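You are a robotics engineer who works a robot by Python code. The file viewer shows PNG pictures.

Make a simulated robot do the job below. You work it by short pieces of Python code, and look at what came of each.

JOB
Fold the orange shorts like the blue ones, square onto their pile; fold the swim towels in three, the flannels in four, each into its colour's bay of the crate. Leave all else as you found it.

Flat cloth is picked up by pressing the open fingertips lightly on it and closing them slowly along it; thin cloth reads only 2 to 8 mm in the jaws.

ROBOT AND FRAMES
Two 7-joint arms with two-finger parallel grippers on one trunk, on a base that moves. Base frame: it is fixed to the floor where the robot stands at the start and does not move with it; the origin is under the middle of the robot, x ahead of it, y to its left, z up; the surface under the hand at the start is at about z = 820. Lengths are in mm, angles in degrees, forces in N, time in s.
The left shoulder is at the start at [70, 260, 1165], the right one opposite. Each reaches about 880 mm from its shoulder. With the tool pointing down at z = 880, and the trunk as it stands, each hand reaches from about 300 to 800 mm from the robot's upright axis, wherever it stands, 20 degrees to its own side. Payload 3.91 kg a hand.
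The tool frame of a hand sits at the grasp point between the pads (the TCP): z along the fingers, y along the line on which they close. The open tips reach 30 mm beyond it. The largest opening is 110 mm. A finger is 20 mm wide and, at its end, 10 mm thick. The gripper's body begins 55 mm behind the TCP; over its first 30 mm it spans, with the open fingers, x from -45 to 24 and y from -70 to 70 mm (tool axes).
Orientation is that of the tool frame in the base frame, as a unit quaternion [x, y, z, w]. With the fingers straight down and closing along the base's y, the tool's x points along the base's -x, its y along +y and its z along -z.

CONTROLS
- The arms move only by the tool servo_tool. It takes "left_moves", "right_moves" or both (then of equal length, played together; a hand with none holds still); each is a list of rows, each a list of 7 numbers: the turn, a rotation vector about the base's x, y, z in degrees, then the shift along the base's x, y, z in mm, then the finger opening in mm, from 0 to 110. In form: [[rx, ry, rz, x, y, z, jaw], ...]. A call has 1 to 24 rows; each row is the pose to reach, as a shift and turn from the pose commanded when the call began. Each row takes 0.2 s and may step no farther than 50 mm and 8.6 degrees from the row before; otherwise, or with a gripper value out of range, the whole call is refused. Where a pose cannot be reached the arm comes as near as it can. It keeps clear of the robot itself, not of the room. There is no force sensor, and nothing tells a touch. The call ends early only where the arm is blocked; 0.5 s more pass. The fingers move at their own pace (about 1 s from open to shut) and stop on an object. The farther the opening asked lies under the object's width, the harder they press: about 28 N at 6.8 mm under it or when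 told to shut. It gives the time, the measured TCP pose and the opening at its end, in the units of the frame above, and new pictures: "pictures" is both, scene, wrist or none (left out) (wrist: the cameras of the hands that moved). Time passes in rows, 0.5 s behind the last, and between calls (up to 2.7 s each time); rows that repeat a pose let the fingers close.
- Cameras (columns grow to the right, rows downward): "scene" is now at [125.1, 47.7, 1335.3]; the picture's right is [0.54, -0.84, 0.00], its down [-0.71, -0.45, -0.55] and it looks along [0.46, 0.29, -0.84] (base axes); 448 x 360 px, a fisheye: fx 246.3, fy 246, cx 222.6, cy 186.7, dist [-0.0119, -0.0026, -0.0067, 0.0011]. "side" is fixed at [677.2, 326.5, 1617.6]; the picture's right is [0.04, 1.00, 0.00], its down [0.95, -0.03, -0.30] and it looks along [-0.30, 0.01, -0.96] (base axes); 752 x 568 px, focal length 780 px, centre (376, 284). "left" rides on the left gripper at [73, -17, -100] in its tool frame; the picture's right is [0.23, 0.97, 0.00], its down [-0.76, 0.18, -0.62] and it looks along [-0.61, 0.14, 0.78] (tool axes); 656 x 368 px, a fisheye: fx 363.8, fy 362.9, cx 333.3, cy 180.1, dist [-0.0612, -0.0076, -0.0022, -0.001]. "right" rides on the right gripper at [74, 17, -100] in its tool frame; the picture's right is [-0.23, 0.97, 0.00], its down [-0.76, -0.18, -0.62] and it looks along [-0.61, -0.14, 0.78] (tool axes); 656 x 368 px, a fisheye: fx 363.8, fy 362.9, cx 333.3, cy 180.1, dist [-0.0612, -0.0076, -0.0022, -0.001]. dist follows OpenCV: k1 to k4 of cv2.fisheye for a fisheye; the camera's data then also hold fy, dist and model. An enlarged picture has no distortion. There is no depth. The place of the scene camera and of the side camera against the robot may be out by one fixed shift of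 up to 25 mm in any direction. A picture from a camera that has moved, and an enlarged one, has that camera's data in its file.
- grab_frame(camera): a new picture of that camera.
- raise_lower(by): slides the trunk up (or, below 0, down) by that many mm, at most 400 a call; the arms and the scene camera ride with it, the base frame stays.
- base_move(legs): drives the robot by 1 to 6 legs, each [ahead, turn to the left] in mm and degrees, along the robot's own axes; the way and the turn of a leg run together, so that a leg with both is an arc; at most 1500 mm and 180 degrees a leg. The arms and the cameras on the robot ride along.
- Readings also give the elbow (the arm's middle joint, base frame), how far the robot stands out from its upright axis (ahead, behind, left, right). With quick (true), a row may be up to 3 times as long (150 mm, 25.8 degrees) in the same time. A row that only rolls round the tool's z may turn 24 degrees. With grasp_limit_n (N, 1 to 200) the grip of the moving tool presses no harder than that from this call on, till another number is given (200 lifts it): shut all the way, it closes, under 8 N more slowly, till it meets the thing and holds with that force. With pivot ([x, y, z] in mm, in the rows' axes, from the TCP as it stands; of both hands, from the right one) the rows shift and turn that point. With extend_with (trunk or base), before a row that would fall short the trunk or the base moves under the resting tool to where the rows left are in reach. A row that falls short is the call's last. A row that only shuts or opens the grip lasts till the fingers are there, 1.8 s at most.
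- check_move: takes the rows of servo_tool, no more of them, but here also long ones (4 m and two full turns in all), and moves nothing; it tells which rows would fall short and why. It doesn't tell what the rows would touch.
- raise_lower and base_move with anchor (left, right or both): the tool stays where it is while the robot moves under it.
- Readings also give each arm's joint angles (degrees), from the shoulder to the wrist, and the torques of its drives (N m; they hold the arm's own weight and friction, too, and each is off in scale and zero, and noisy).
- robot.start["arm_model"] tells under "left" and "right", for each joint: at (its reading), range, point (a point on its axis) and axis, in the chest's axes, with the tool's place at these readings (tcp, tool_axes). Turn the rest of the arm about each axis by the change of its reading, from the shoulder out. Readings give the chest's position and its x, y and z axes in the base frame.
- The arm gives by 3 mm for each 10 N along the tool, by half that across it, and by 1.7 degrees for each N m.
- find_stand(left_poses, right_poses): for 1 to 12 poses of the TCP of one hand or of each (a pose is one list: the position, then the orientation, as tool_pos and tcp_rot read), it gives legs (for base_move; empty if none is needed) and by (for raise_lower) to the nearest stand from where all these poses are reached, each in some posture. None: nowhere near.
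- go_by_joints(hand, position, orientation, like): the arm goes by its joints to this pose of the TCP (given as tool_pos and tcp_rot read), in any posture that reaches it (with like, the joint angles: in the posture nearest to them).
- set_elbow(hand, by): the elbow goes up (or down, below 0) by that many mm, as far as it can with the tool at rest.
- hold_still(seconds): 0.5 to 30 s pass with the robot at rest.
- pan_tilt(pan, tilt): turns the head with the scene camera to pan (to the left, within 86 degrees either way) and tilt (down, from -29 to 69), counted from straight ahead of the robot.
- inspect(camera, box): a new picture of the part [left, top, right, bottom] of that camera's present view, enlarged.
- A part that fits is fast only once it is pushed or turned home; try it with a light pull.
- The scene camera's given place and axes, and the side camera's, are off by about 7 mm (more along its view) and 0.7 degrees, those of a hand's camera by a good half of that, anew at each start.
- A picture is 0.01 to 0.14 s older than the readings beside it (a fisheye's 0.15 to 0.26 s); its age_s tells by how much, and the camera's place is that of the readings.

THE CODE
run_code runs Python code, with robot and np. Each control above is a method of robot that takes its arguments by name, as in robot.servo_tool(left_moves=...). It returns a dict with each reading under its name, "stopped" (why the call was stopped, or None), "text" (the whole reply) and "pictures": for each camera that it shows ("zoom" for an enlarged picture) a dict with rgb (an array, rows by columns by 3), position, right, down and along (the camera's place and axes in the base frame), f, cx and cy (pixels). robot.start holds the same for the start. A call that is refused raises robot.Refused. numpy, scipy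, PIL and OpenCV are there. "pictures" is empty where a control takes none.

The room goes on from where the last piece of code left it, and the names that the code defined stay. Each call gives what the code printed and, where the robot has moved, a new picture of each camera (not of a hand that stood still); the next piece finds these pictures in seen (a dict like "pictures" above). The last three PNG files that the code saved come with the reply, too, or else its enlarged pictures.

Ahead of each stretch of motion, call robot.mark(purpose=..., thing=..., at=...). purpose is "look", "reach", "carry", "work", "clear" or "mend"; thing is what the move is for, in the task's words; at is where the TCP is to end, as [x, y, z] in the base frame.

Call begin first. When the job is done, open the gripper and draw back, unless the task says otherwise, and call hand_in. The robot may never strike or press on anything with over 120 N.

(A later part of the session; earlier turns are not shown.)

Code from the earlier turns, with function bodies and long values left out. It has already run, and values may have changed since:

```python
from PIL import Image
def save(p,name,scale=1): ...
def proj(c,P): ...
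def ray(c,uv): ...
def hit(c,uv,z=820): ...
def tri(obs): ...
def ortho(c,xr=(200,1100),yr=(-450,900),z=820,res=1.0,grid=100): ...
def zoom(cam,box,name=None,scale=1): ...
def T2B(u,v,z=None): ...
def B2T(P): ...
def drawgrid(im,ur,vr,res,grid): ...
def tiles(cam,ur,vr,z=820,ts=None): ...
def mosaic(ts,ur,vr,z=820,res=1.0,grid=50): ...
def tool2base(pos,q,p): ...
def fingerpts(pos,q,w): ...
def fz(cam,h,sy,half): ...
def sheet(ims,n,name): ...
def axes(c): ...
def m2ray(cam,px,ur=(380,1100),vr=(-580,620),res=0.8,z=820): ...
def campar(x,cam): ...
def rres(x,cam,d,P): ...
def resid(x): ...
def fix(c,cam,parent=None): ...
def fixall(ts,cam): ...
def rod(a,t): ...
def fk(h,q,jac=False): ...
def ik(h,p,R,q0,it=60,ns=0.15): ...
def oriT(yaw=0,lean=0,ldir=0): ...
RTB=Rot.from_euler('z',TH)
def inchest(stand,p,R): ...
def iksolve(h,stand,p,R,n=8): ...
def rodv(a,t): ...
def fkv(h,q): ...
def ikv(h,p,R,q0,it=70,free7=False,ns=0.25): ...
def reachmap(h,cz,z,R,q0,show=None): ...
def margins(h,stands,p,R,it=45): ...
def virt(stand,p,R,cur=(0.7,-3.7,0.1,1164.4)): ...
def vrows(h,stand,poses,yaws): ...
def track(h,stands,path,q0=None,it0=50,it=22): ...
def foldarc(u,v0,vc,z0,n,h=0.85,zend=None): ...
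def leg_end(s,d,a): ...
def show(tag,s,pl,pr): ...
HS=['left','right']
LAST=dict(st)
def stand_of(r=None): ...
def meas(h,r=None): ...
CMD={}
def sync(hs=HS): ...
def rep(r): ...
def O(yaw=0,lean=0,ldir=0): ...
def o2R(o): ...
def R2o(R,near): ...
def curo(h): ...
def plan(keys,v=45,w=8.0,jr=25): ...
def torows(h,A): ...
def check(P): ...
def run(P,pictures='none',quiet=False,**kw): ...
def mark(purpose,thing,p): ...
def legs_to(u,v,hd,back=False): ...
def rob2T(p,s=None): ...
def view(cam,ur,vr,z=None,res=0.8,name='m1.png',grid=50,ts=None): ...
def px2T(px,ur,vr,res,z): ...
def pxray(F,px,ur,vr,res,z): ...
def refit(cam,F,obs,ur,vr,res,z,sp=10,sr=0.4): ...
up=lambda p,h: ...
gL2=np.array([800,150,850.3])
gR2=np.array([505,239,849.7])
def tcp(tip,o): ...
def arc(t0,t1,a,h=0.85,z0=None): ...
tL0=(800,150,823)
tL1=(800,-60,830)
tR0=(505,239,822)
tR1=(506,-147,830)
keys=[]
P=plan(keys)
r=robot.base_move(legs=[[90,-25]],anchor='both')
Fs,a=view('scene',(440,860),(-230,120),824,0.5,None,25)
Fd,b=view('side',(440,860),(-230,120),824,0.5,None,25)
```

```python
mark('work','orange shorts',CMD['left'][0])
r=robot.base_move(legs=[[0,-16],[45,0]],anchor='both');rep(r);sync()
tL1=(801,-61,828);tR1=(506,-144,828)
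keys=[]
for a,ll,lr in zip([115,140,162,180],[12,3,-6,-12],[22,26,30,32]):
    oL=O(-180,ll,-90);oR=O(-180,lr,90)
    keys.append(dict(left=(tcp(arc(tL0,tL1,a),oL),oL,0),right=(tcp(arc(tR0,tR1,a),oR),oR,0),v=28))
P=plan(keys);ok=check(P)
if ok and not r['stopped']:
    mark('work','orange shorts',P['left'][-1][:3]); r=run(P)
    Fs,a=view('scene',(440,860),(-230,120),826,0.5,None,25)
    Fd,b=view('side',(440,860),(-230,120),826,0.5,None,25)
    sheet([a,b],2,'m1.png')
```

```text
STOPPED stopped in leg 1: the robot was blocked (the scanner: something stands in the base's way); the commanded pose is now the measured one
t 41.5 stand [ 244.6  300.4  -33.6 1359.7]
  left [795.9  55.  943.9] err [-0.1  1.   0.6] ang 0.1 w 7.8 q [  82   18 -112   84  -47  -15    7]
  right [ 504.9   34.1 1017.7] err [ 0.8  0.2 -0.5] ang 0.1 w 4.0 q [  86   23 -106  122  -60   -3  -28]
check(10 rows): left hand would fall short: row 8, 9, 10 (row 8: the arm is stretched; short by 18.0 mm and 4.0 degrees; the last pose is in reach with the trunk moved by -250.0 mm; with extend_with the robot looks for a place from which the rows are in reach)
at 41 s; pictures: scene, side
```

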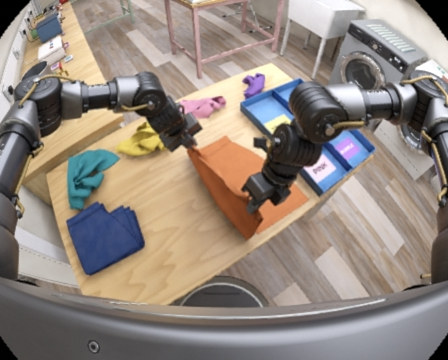

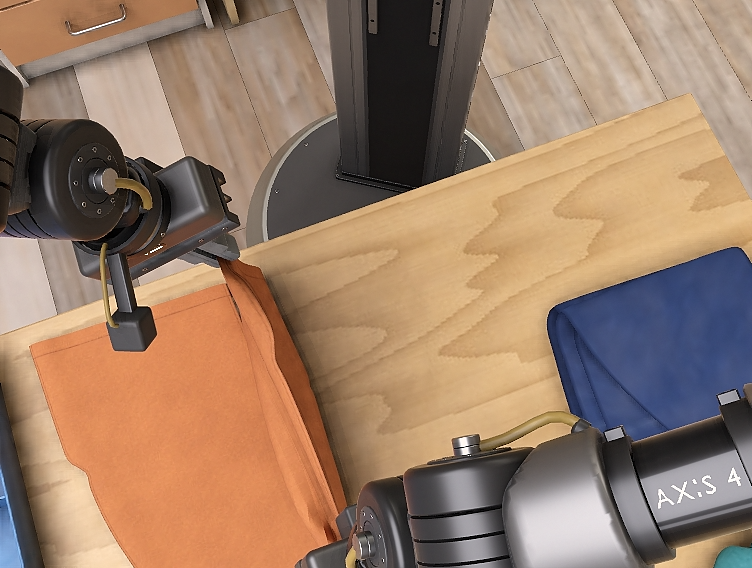

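```python
print(r['text'])
_,a=view('scene',(-150,750),(-200,800),0,1.5,None,100)
_,b=view('right',(-150,750),(-200,800),0,1.5,None,100)
_,c=view('scene',(-150,750),(-200,800),200,1.5,None,100)
_,d=view('right',(-150,750),(-200,800),200,1.5,None,100)
sheet([a,b,c,d],2,'m1.png')
```

```text
time: 41.5
left_tool_pos: [738.9, 300.8, 943.9]
left_tcp_rot: [0.972, 0.157, 0.085, 0.154]
left_width: 7.8
left_joint angles: [81.7, 17.8, -111.5, 84.0, -47.3, -15.1, 7.0]
left_joint torques: [17.05, -0.57, 7.63, -0.21, 1.04, -0.44, -0.18]
left_elbow: [650.6, 581.9, 1298.8]
right_tool_pos: [469.0, 190.1, 1017.7]
right_tcp_rot: [0.973, 0.156, -0.028, -0.167]
right_width: 4.0
right_joint angles: [86.0, 22.8, -105.9, 121.7, -59.5, -3.2, -28.1]
right_joint torques: [16.34, -0.44, 4.53, 1.27, 0.38, 0.4, -0.06]
right_elbow: [455.4, -116.2, 1328.8]
trunk travel left (down, up): [-870.0, 70.0]
robot x, y, heading: [138.5, 361.8, -15.4]
stands out: [637.0, 284.0, 426.0, 447.0]
chest position: [141.0, 362.9, 1359.7]
chest axes: [[0.964, -0.2659, -0.0002], [0.2659, 0.964, -0.0001], [0.0002, 0.0, 1.0]]
head pan, tilt: [-0.1, 64.1]
stopped in leg 1: the robot was blocked (the scanner: something stands in the base's way); the commanded pose is now the measured one
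at 41 s; pictures: m1.png
```

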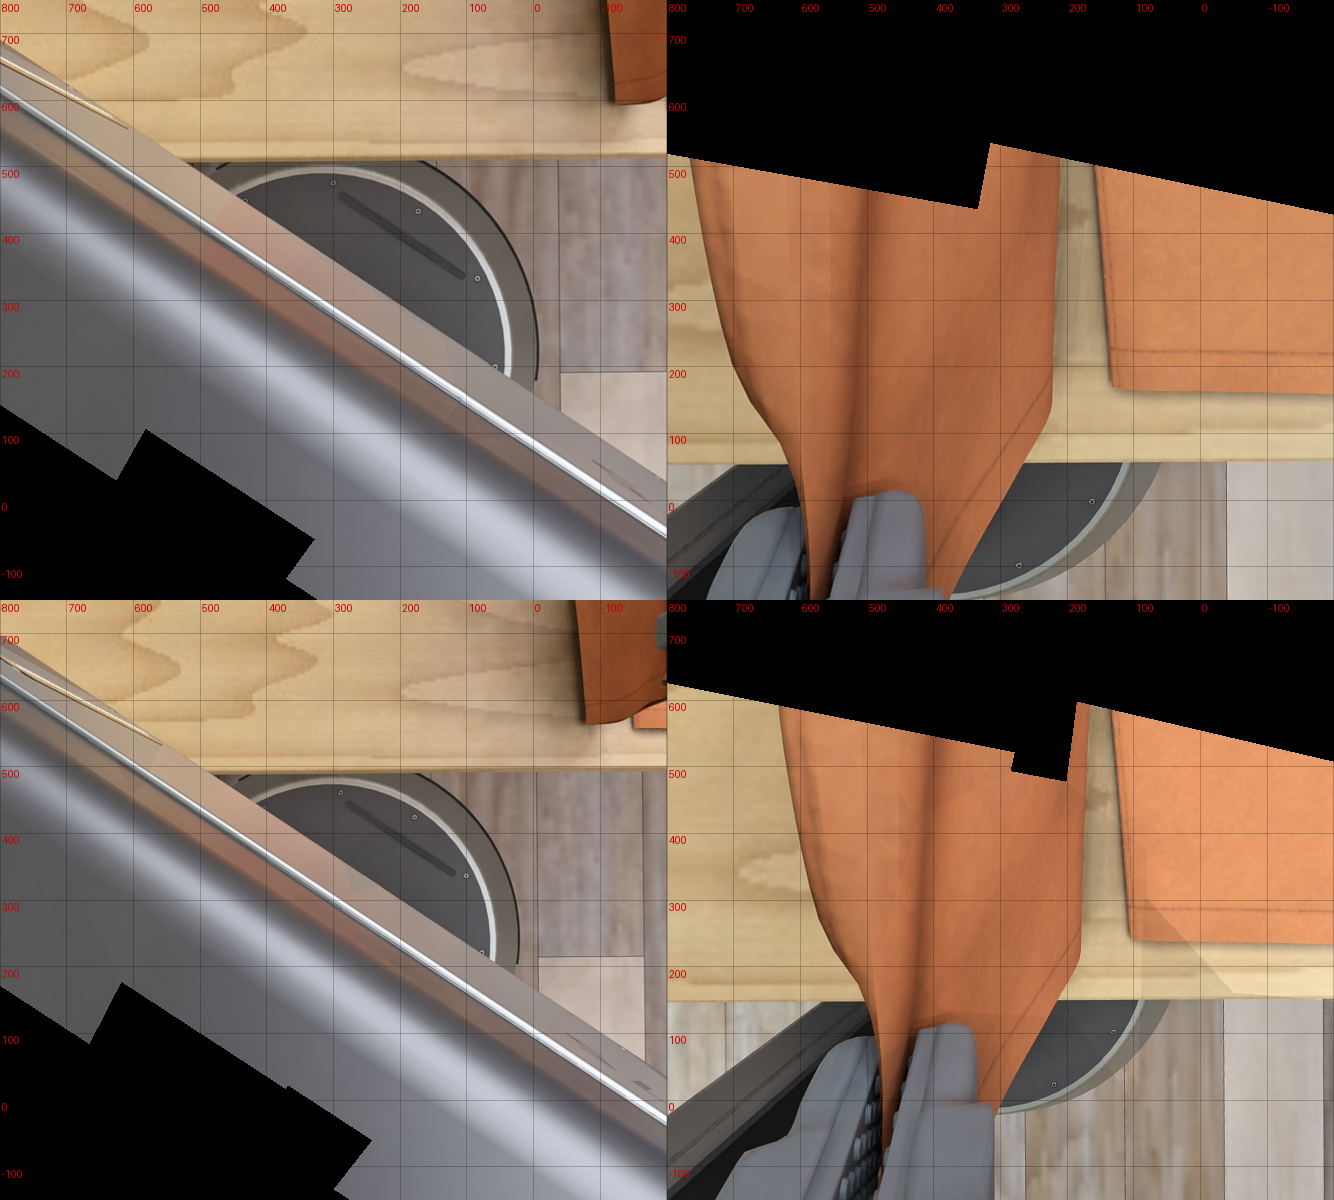

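```python
for le,ld in [(12,-20),(18,-20),(24,-20),(28,-25)]:
    keys=[]
    for a,f,lr in zip([115,140,162,180],[.3,.6,.9,1],[22,26,30,32]):
        oL=O(-180,20,-70)*(1-f)+O(-180,le,ld)*f;oR=O(-180,lr,90)
        keys.append(dict(left=(tcp(arc(tL0,tL1,a),oL)+[0,0,2*f],oL,0),right=(tcp(arc(tR0,tR1,a),oR),oR,0),v=28))
    P=plan(keys);print(le,ld);ok=check(P)
    print(track('left',[stand_of()],[(a[:3],o2R(a[3:6])) for a in P['left']],q0=LAST['left_joint angles'])[0].ravel())
```

```text
12 -20
check(10 rows): every row is in reach
[32.7 31.  29.6 26.1 21.8 17.2 10.3  2.  -2.3 -4.3]
18 -20
check(10 rows): every row is in reach
[32.7 31.2 29.9 26.8 23.  19.  14.2  8.6  1.  -1.5]
24 -20
check(10 rows): every row is in reach
[32.8 31.4 30.2 27.4 23.9 20.4 16.5 12.9 10.2  8.6]
28 -25
check(10 rows): every row is in reach
[33.1 32.  31.  28.6 25.5 22.5 19.4 16.7 15.  13.7]
at 41 s; pictures: scene, side
```

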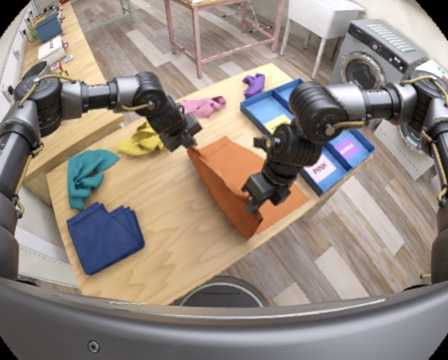

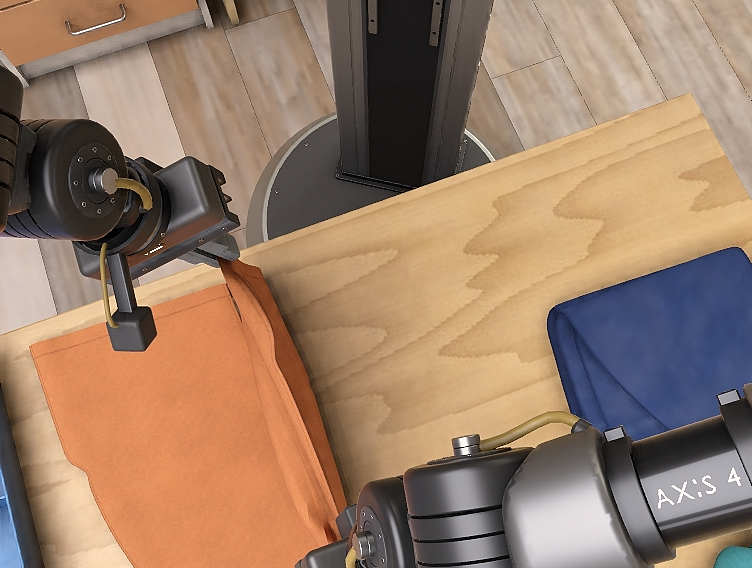

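```python
keys=[]
for a,f,lr in zip([115,140,162,180],[.3,.6,.9,1],[22,26,30,32]):
    oL=O(-180,20,-70)*(1-f)+O(-180,20,-15)*f;oR=O(-180,lr,90)
    keys.append(dict(left=(tcp(arc(tL0,tL1,a),oL)+[0,0,5*f],oL,0),right=(tcp(arc(tR0,tR1,a),oR)+[0,0,4*f],oR,0),v=28))
P=plan(keys)
if check(P):
    mark('work','orange shorts',P['left'][-1][:3]); r=run(P)
    Fs,a=view('scene',(440,860),(-230,120),826,0.5,None,25)
    Fd,b=view('side',(440,860),(-230,120),826,0.5,None,25)
    sheet([a,b],2,'m1.png')
```

```text
check(10 rows): every row is in reach
t 45.6 stand [ 244.6  300.4  -33.6 1360.1]
  left [790.1 -57.6 862.1] err [-0.9  0.8  0.9] ang 0.4 w 7.8 q [ 59 -15 -64  20 -42 -50 -55]
  right [ 505.8 -160.   856.8] err [-0.2 -0.1 -0.6] ang 0.4 w 4.0 q [  71   33 -114   73  -48   26  -82]
at 46 s; pictures: scene, right, left, side, m1.png
```

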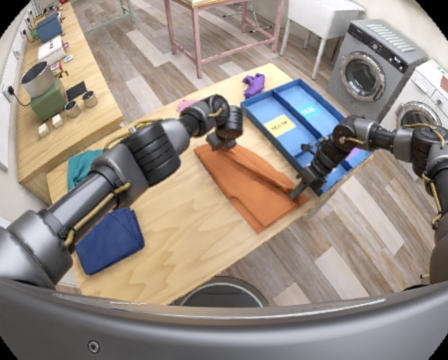

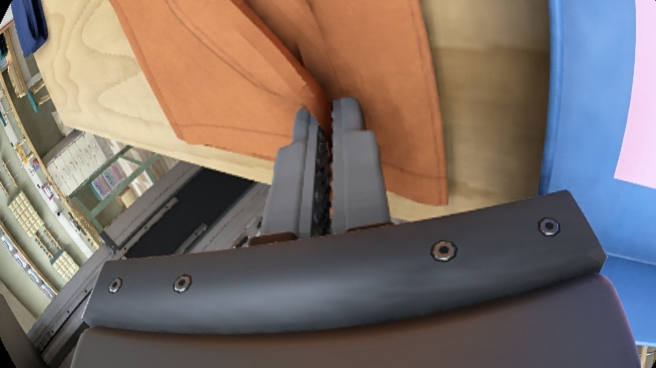

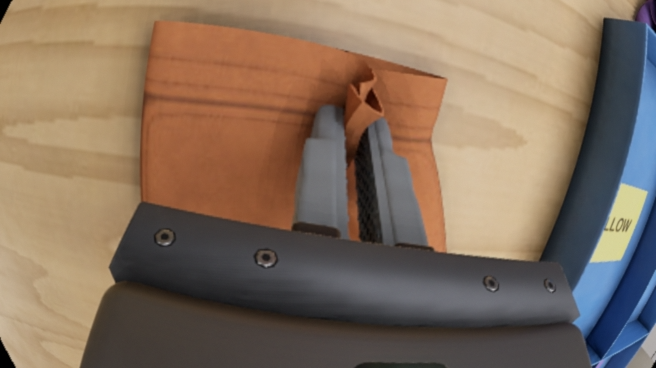

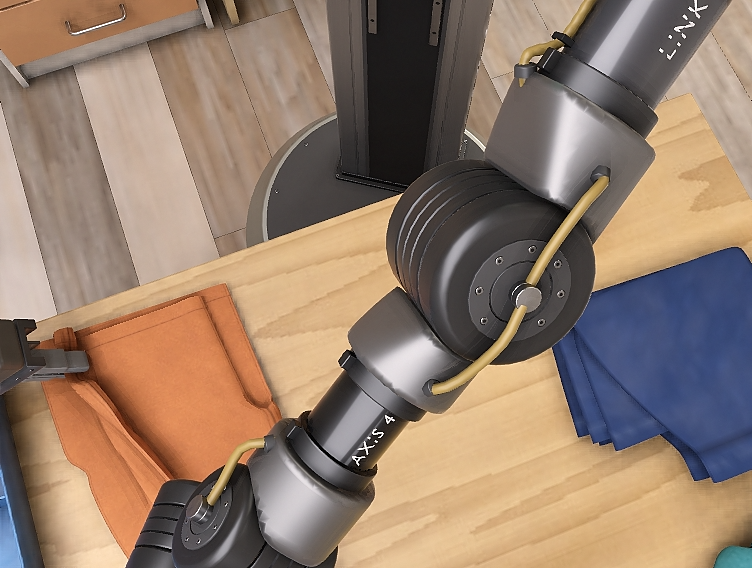

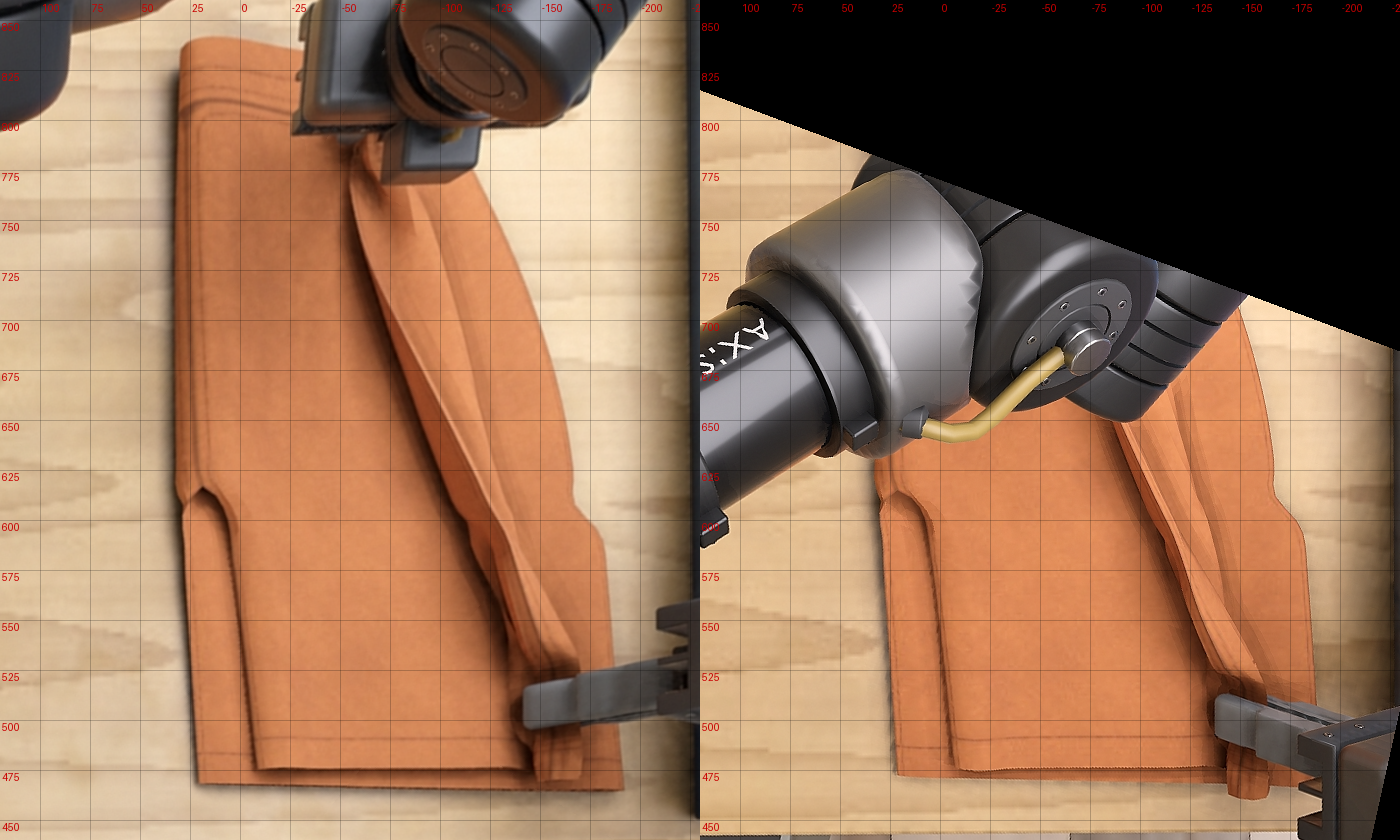

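```python
sheet([Image.fromarray(zoom('right',[160,0,460,230])['rgb']),Image.fromarray(zoom('side',[20,300,140,440])['rgb']),Image.fromarray(zoom('scene',[255,165,325,235])['rgb']).resize((656,656)),Image.fromarray(zoom('left',[130,0,460,240])['rgb'])],2,'m1.png')
```

```text
at 46 s; pictures: m1.png
```

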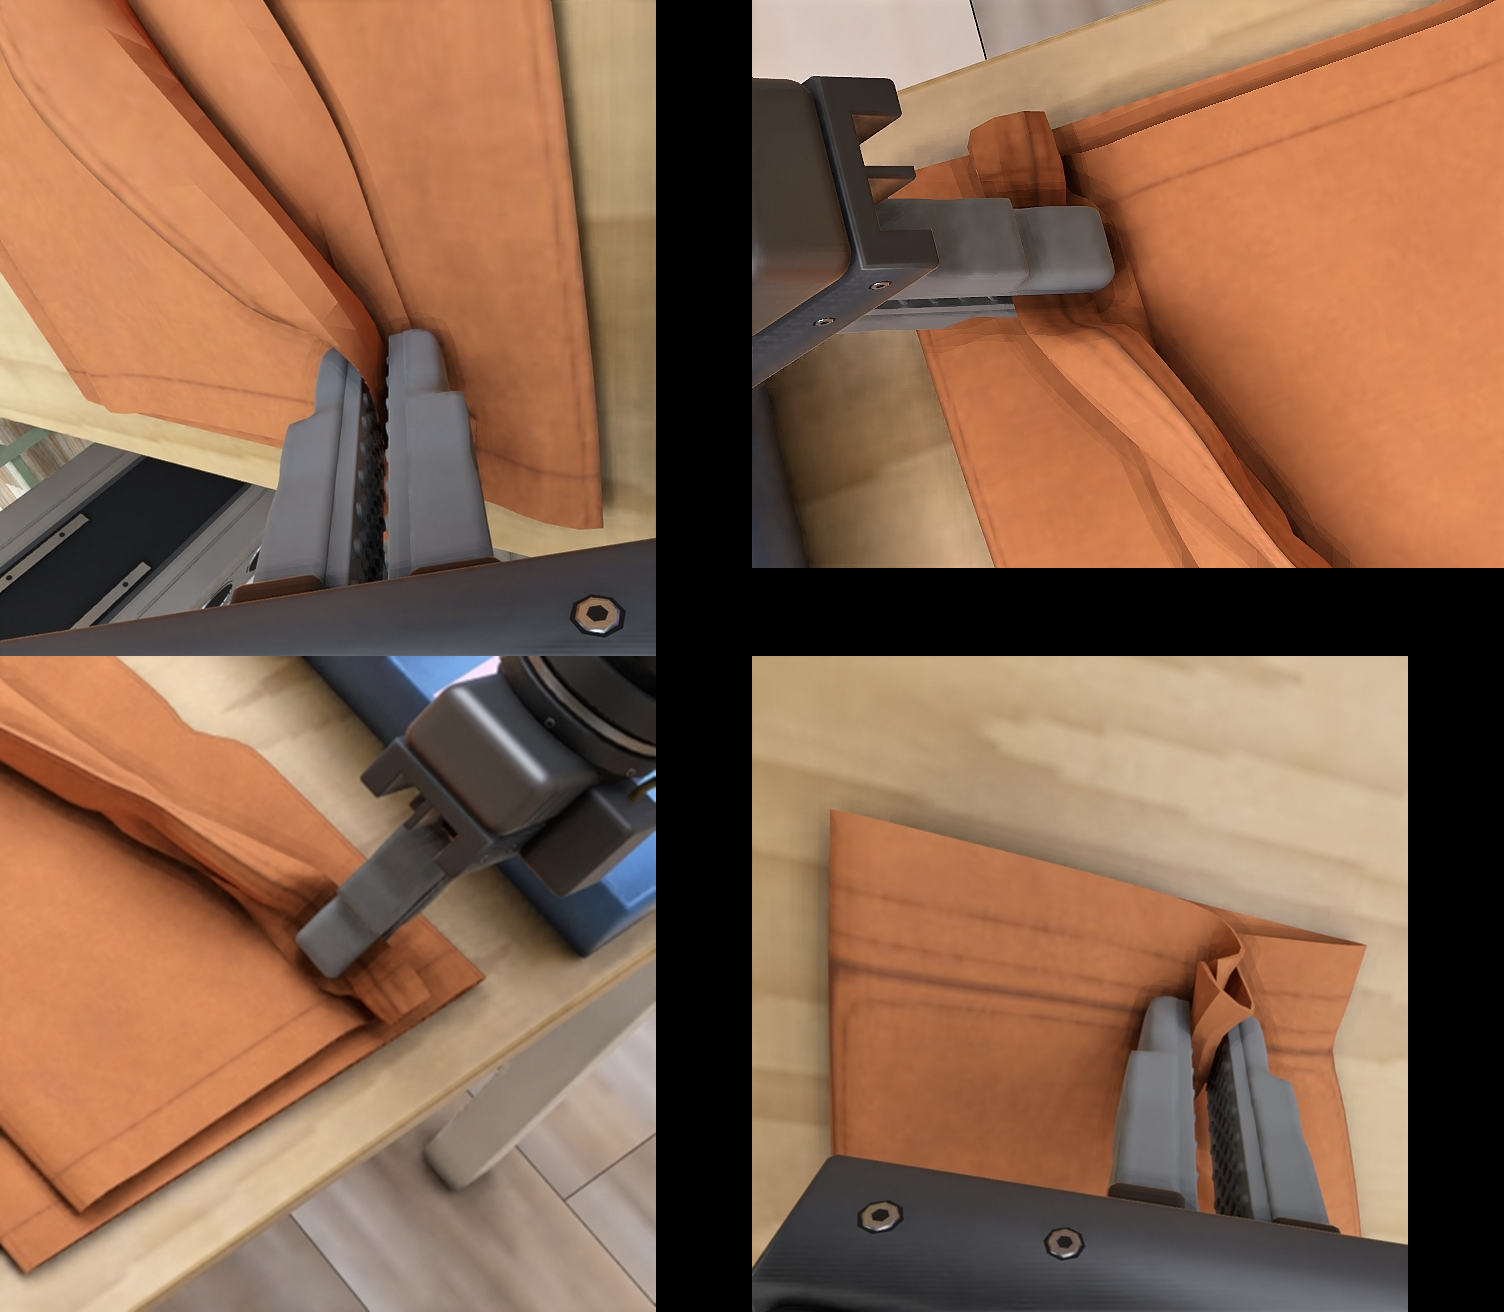

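```python
def K(tip,o,j=None): return (tcp(tip,o),o,j)
keys=[dict(left=K((801,-38,872),O(-180,14,-20)),right=K((506,-108,905),O(-180,36,90)),v=30),
      dict(left=K((801,0,901),O(-180,10,-30)),right=K((505,-38,966),O(-180,42,90)),v=30),
      dict(left=K((801,-28,872),O(-180,12,-10)),right=K((504,-92,912),O(-180,52,90)),v=25),
      dict(left=K((800,-42,836),O(-180,14,0)),right=K((503,-116,868),O(-180,55,90)),v=20)]
P=plan(keys)
if check(P):
    mark('mend','orange shorts',P['left'][-1][:3]); r=run(P)
    Fs,a=view('scene',(440,860),(-230,120),826,0.5,None,25)
    Fd,b=view('side',(440,860),(-230,120),826,0.5,None,25)
    sheet([a,b],2,'m1.png')
```

```text
check(12 rows): every row is in reach
t 49.3 stand [ 244.6  300.4  -33.6 1358.7]
  left [792.7 -42.1 864.9] err [-0.  -0.1 -0.2] ang 0.4 w 7.8 q [ 60 -17 -51  11 -40 -55 -68]
  right [ 504.2 -140.6  884.2] err [ 1.2 -0.  -1. ] ang 0.3 w 4.0 q [  69   31 -116   62  -46   55  -87]
at 49 s; pictures: scene, right, left, side, m1.png
```

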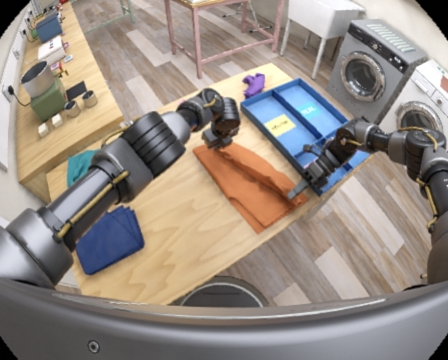

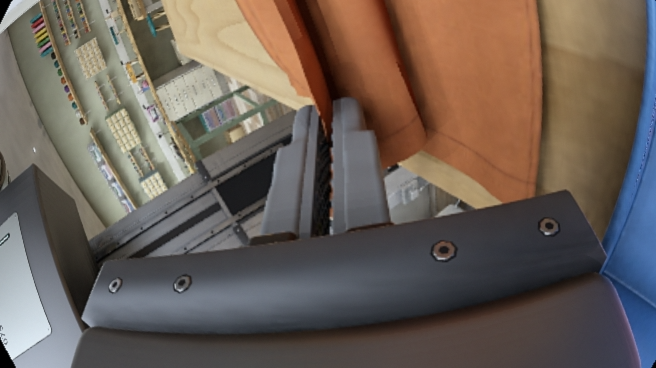

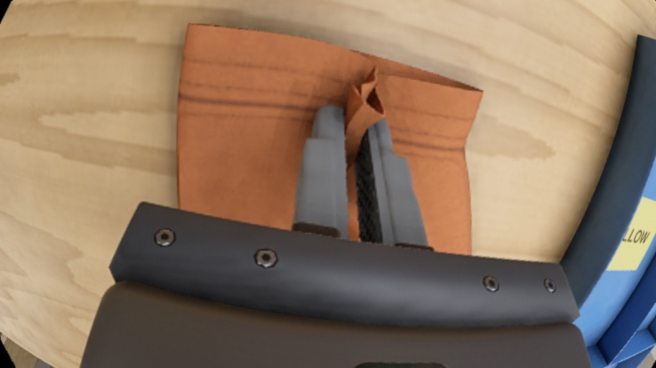

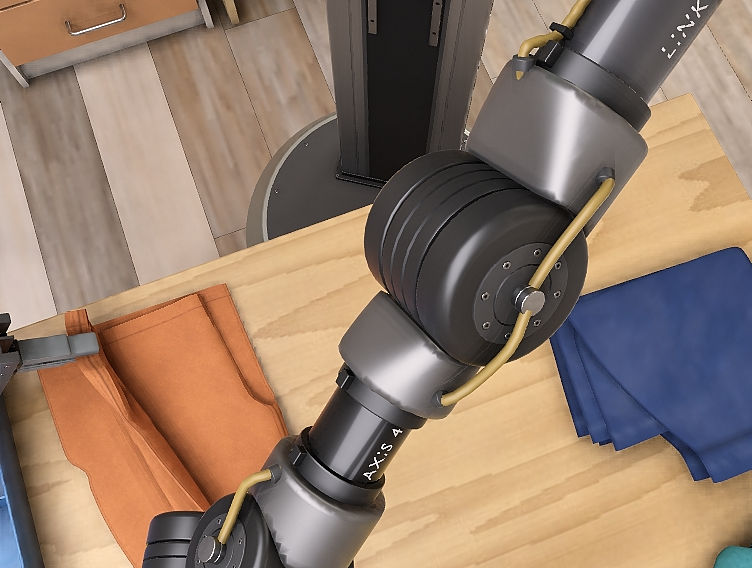

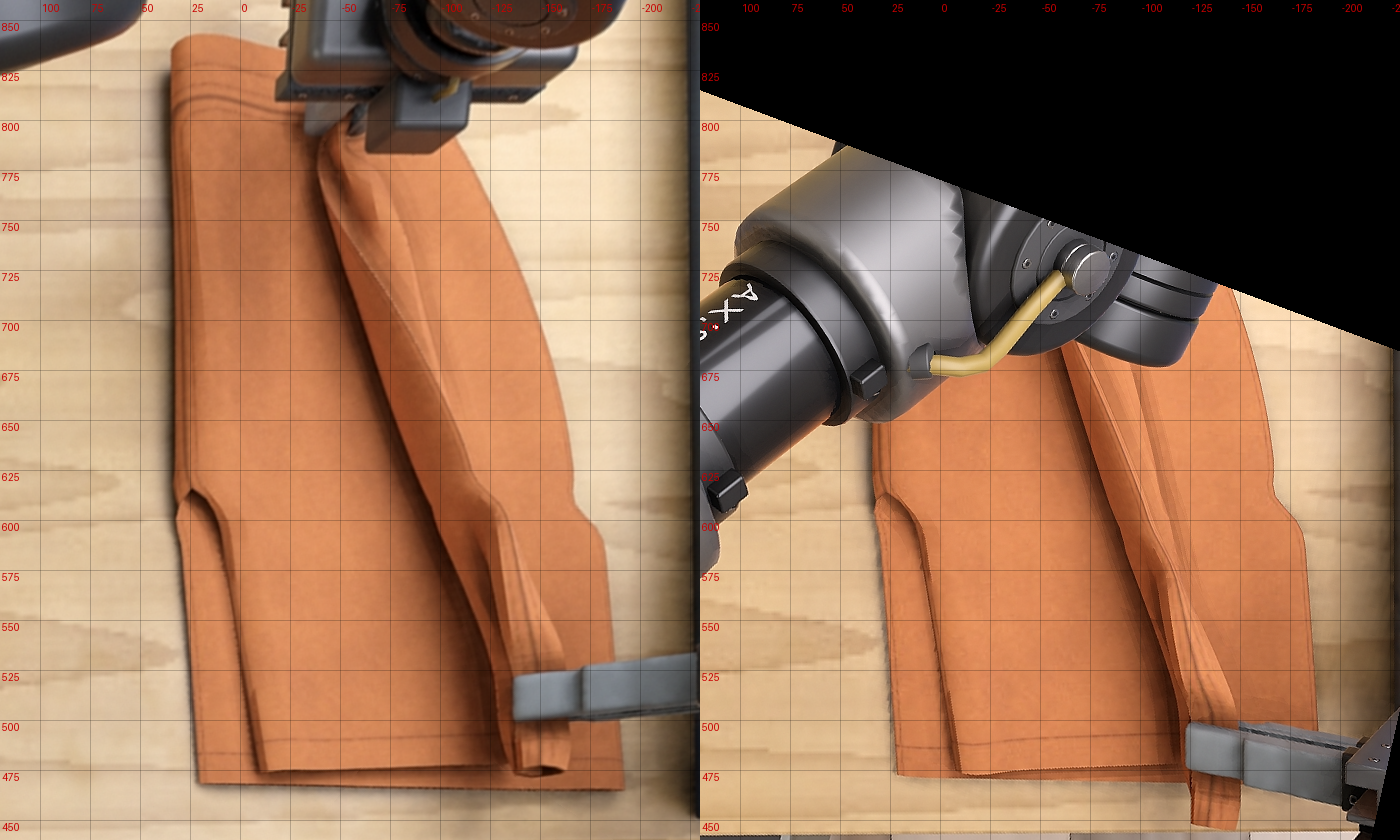

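```python
keys=[dict(left=K((800,0,885),O(-180,14,-30)),right=K((505,-35,940),O(-180,38,90)),v=35),
      dict(left=K((800,44,922),O(-180,14,-40)),right=K((505,50,1009),O(-180,25,90)),v=30),
      dict(left=K((800,-8,875),O(-180,15,-20)),right=K((505,-46,917),O(-180,25,90)),v=25),
      dict(left=K((800,-52,835),O(-180,17,-5)),right=K((505,-134,834),O(-180,25,90)),v=25)]
P=plan(keys)
if check(P):
    mark('mend','orange shorts',P['left'][-1][:3]); r=run(P)
    Fs,a=view('scene',(440,860),(-230,120),826,0.5,None,25)
    Fd,b=view('side',(440,860),(-230,120),826,0.5,None,25)
    sheet([a,b],2,'m1.png')
```

```text
check(18 rows): every row is in reach
t 54.1 stand [ 244.6  300.4  -33.6 1361.8]
  left [791.3 -49.6 863.9] err [0.  1.6 0.2] ang 0.2 w 7.8 q [ 60 -18 -56  12 -39 -52 -65]
  right [ 506.5 -145.2  861.5] err [1.5 1.5 0.3] ang 0.2 w 3.8 q [  72   34 -112   82  -49   14  -76]
at 54 s; pictures: scene, right, left, side, m1.png
```

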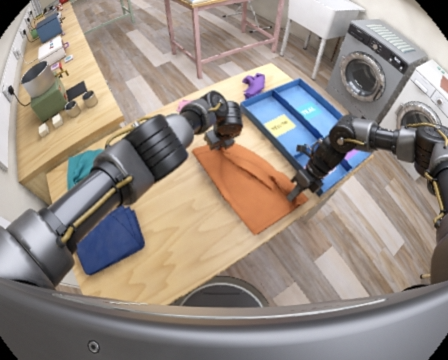

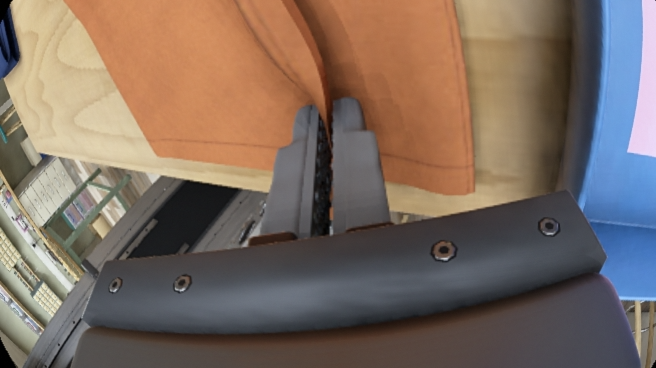

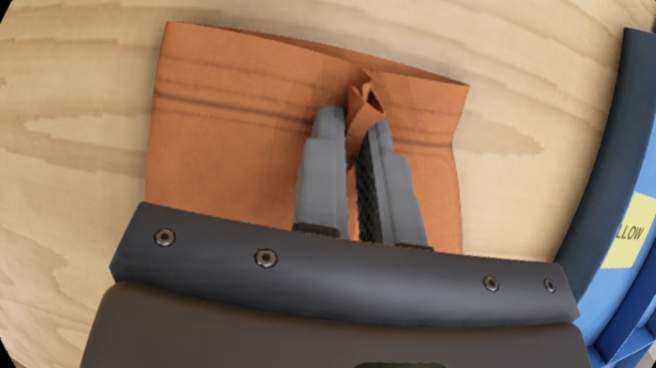

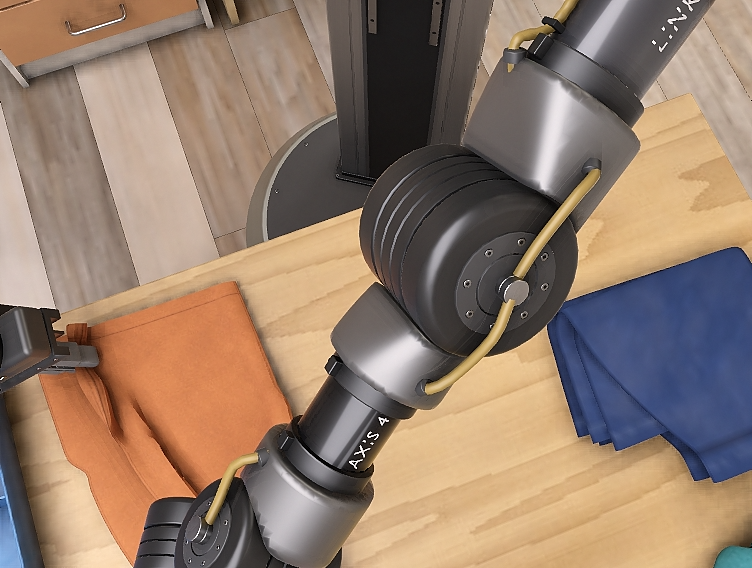

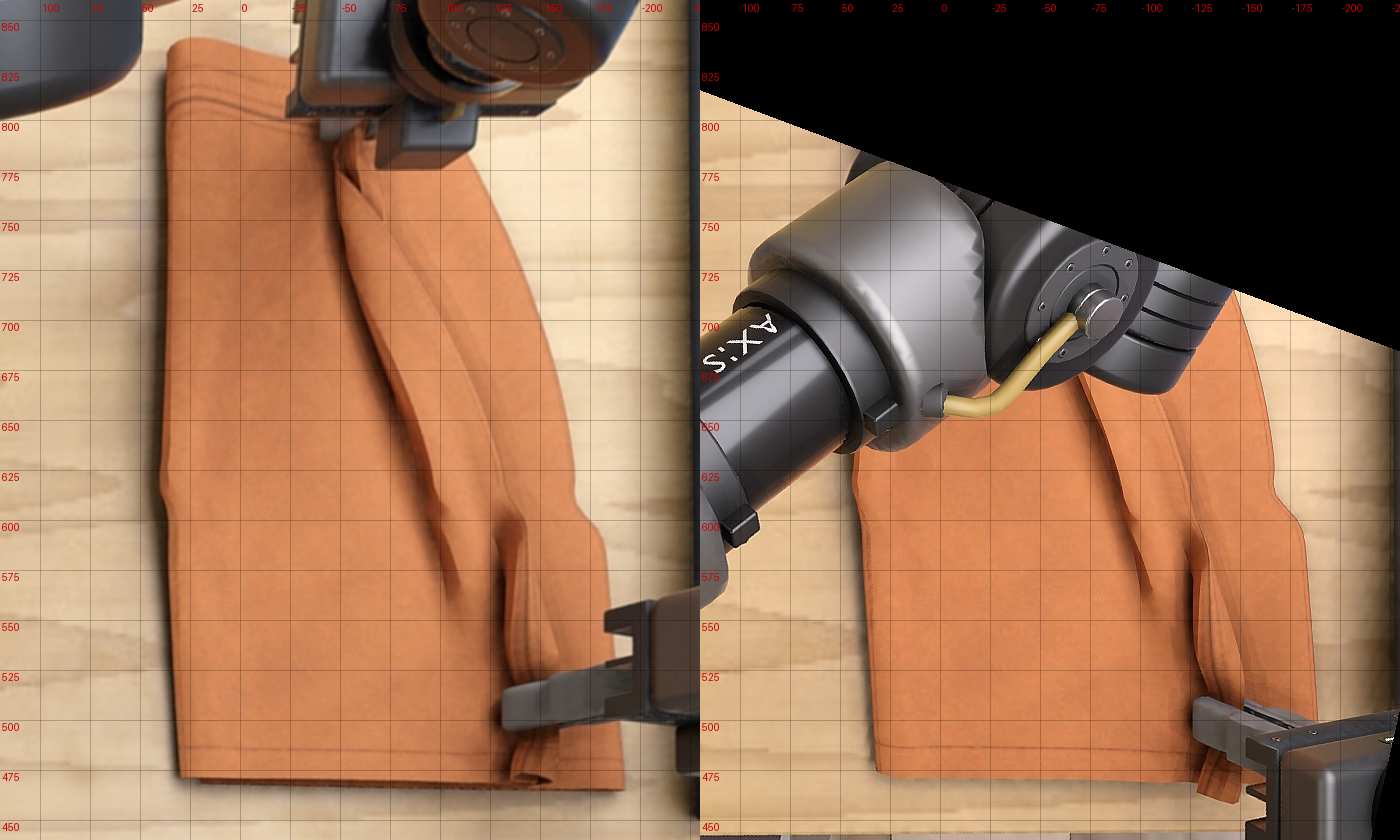

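```python
keys=[dict(left=K((800,-64,835),O(-180,21,-15),0),right=K((505,-147,833),O(-180,20,90),0),v=8),
      dict(left=K((800,-74,835),O(-180,23,-20),22),right=K((505,-157,832),O(-180,14,90),22),n=3),
      dict(left=K((800,-114,836),O(-180,30,-30),22),right=K((505,-197,832),O(-180,6,90),22),v=14),
      dict(left=K((790,-114,880),O(-180,28,-30),22),right=K((505,-197,900),O(-180,0,90),22),v=30)]
P=plan(keys)
if check(P):
    mark('clear','orange shorts',P['left'][-1][:3]); r=run(P)
    Fs,a=view('scene',(440,860),(-230,120),826,0.5,None,25)
    Fd,b=view('side',(440,860),(-230,120),826,0.5,None,25)
    sheet([a,b],2,'m1.png')
```

```text
check(10 rows): every row is in reach
t 57.3 stand [ 244.6  300.4  -33.6 1359.2]
  left [ 778.4 -104.   908.1] err [0.6 2.9 1.6] ang 0.3 w 22.2 q [ 56 -12 -62  37 -37 -57 -54]
  right [ 504.9 -194.6  929.2] err [-0.1  2.4 -0.8] ang 0.2 w 22.2 q [  84   34 -116   98  -62   -9  -61]
at 57 s; pictures: scene, right, left, side, m1.png
```

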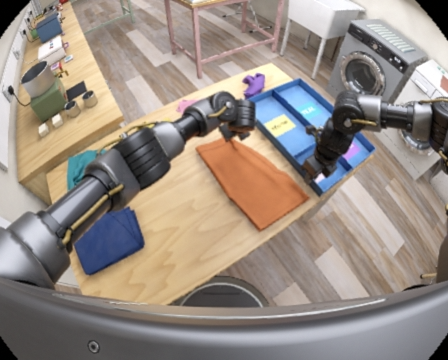

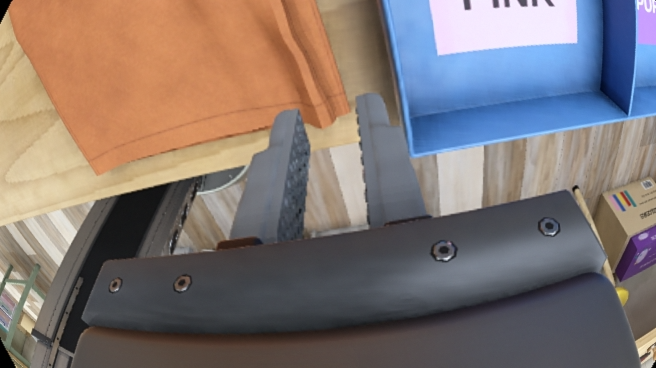

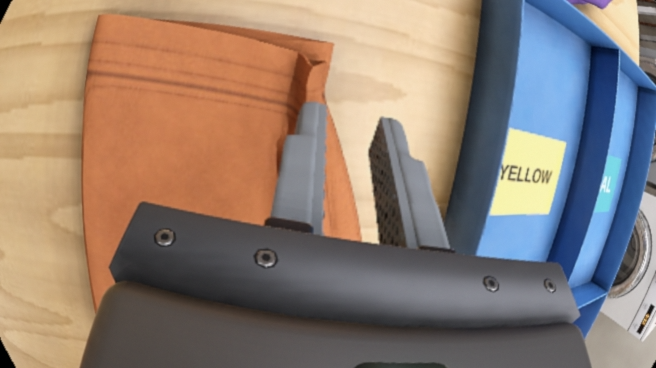

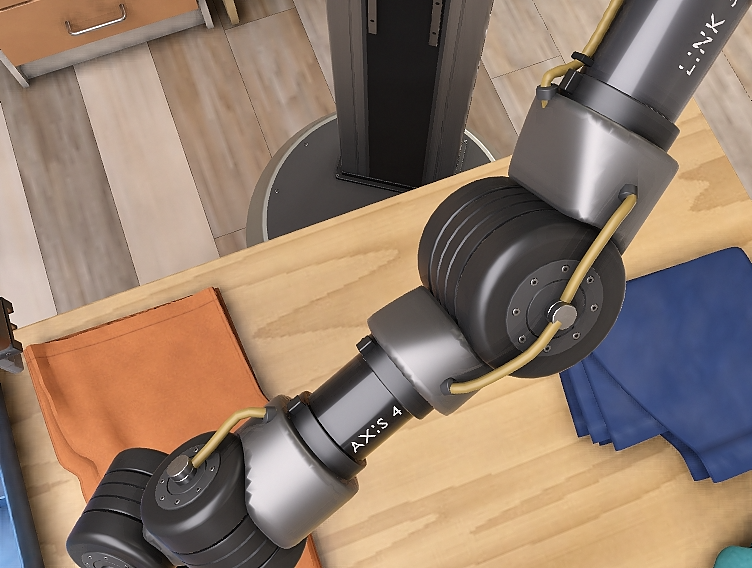

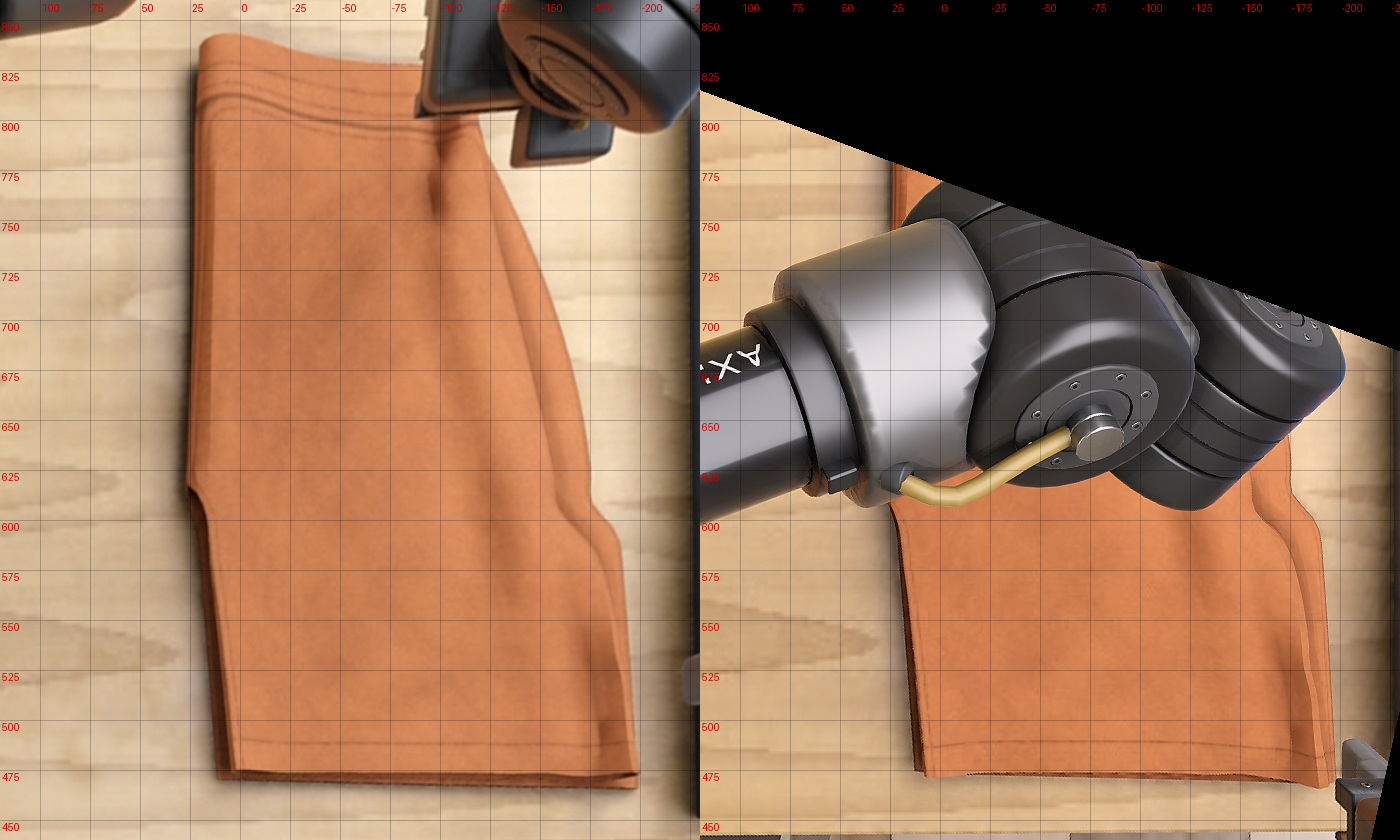

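```python
oL=O(-90,11,-90);oR=O(-270,11,90)
bL=np.array([617,3,823.5]);bR=np.array([617,-141,823.5])
keys=[dict(left=K((690,-20,900),O(-130,16,-60),50),right=K((560,-175,900),O(-228,6,90),50)),
      dict(left=K(up(bL,35),oL,60),right=K(up(bR,35),oR,60)),
      dict(left=K(up(bL,9),oL,60),right=K(up(bR,9),oR,60),v=20),
      dict(left=K(bL,oL,60),right=K(bR,oR,60),v=5)]
P=plan(keys)
if check(P):
    mark('reach','orange shorts',P['left'][-1][:3]); r=run(P)
```

```text
check(16 rows): left hand would fall short: row 7, 8, 9, 10, 11, 12, 13, 14, 15, 16 (row 7: the arm would meet the robot's body; short by 15.0 mm and 8.0 degrees; another posture of the arm reaches the last pose; with extend_with the robot looks for a place from which the rows are in reach)
at 57 s; pictures: scene, side
```

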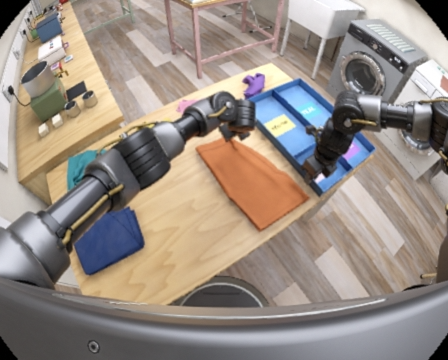

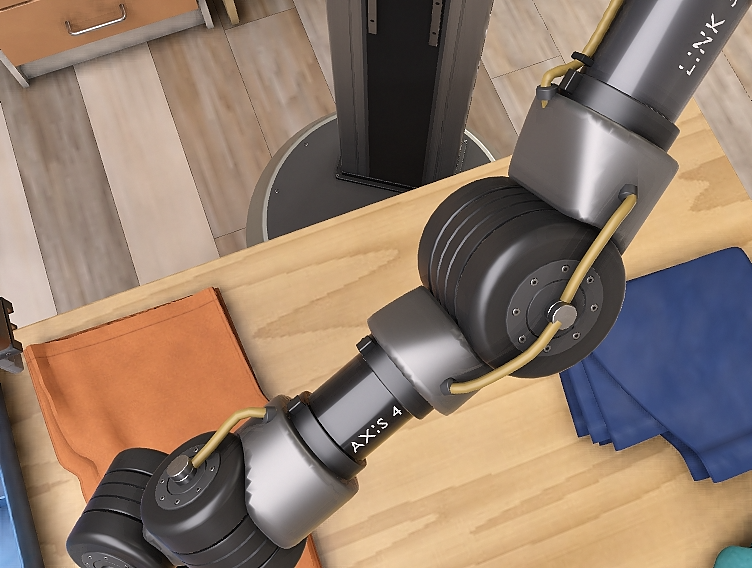

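```python
def gbj(h,p,o,q0=None):
    R=o2R(o);m,q=track(h,[stand_of()],[(p,R)],q0=q0,it0=90);print('like',m.ravel(),q[0,0].round())
    r=robot.go_by_joints(hand=h,position=T2B(*p).tolist(),orientation=(RTB*R).as_quat().tolist(),like=q[0,0].tolist())
    CMD[h]=(np.array(p,float),R);rep(r);return r
mark('reach','orange shorts',tcp(bL,oL))
gbj('left',tcp(up(bL,75),oL),oL,q0=[80,5,-115,85,-55,0,100])
keys=[dict(left=K(up(bL,70),oL,50),right=K((560,-175,900),O(-228,6,90),50)),
      dict(left=K(up(bL,35),oL,60),right=K(up(bR,35),oR,60)),
      dict(left=K(up(bL,9),oL,60),right=K(up(bR,9),oR,60),v=20),
      dict(left=K(bL,oL,60),right=K(bR,oR,60),v=5)]
P=plan(keys)
if check(P):
    r=run(P)
```

```text
like [21.5] [  80.   -1. -112.   86.  -59.  -15.  120.]
t 61.6 stand [ 244.6  300.4  -33.6 1360.4]
  left [615.8   8.8 927.7] err [-1.2  0.1 -0.2] ang 0.3 w 22.2 q [  78   -1 -108   86  -61  -16  118]
  right [ 504.8 -194.5  929.4] err [-0.2  2.5 -0.6] ang 0.2 w 22.2 q [  84   34 -116   98  -61   -9  -61]
check(16 rows): every row is in reach
t 65.2 stand [ 244.6  300.4  -33.6 1360. ]
  left [616.2   8.3 854.8] err [-0.8 -0.4  1.9] ang 0.5 w 60.0 q [  70   -3 -113   75  -53  -18  110]
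  right [ 618.3 -144.4  856.5] err [1.3 2.3 3.6] ang 0.3 w 59.5 q [  69   16 -101   57  -64    3    8]
at 65 s; pictures: scene, right, left, side
```

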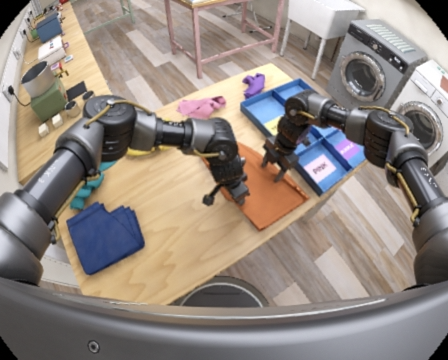

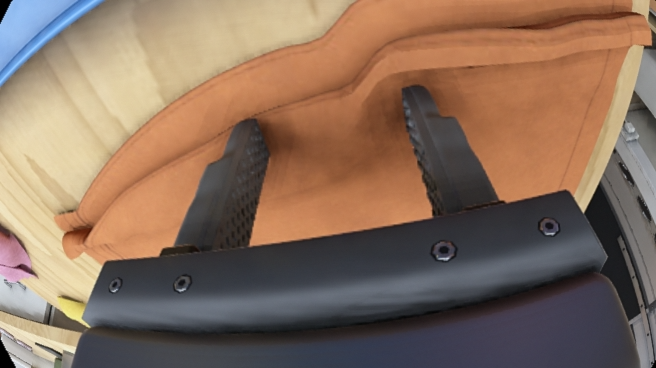

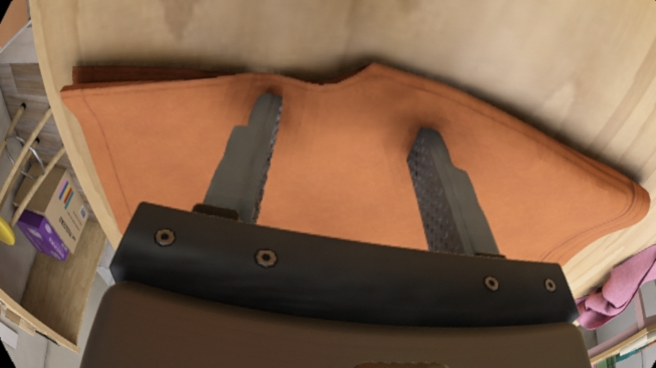

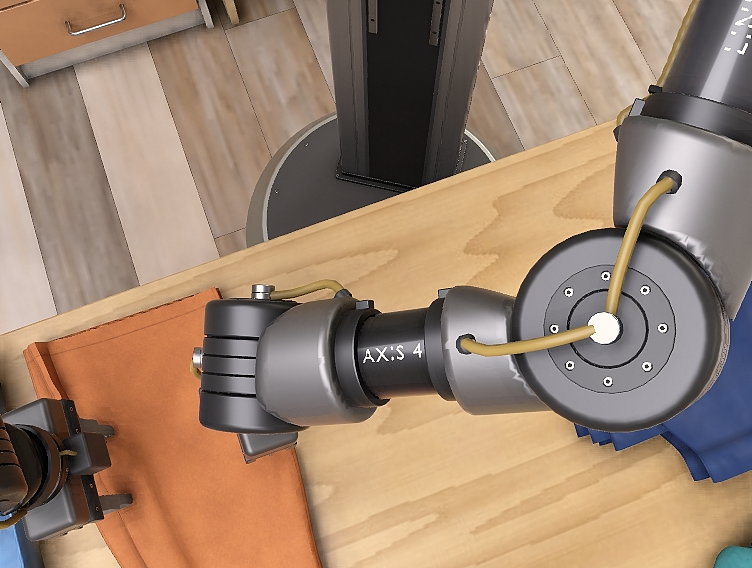

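```python
P=plan([dict(left=(up(CMD['left'][0],-0.6),None,0),right=(up(CMD['right'][0],1.0),None,0),n=8),dict(left=(None,None,0),right=(None,None,0),n=0.95)])
print(P['left'][:,6])
mark('work','orange shorts',CMD['left'][0]); r=run(P)
sheet([Image.fromarray(zoom(h,[180,0,500,240])['rgb']) for h in HS],2,'m1.png')
```

```text
[46.6 34.8 24.5 16.   9.2  4.2  1.1  0.   0. ]
t 69.7 stand [ 244.6  300.4  -33.6 1359.8]
  left [616.9   8.3 856.5] err [-0.1 -0.4  4.2] ang 0.1 w 8.2 q [  70   -3 -113   76  -53  -18  110]
  right [ 618.3 -144.6  856.7] err [1.3 2.1 2.8] ang 0.4 w 7.7 q [  69   16 -101   58  -64    2    8]
at 70 s; pictures: scene, right, left, side, m1.png
```

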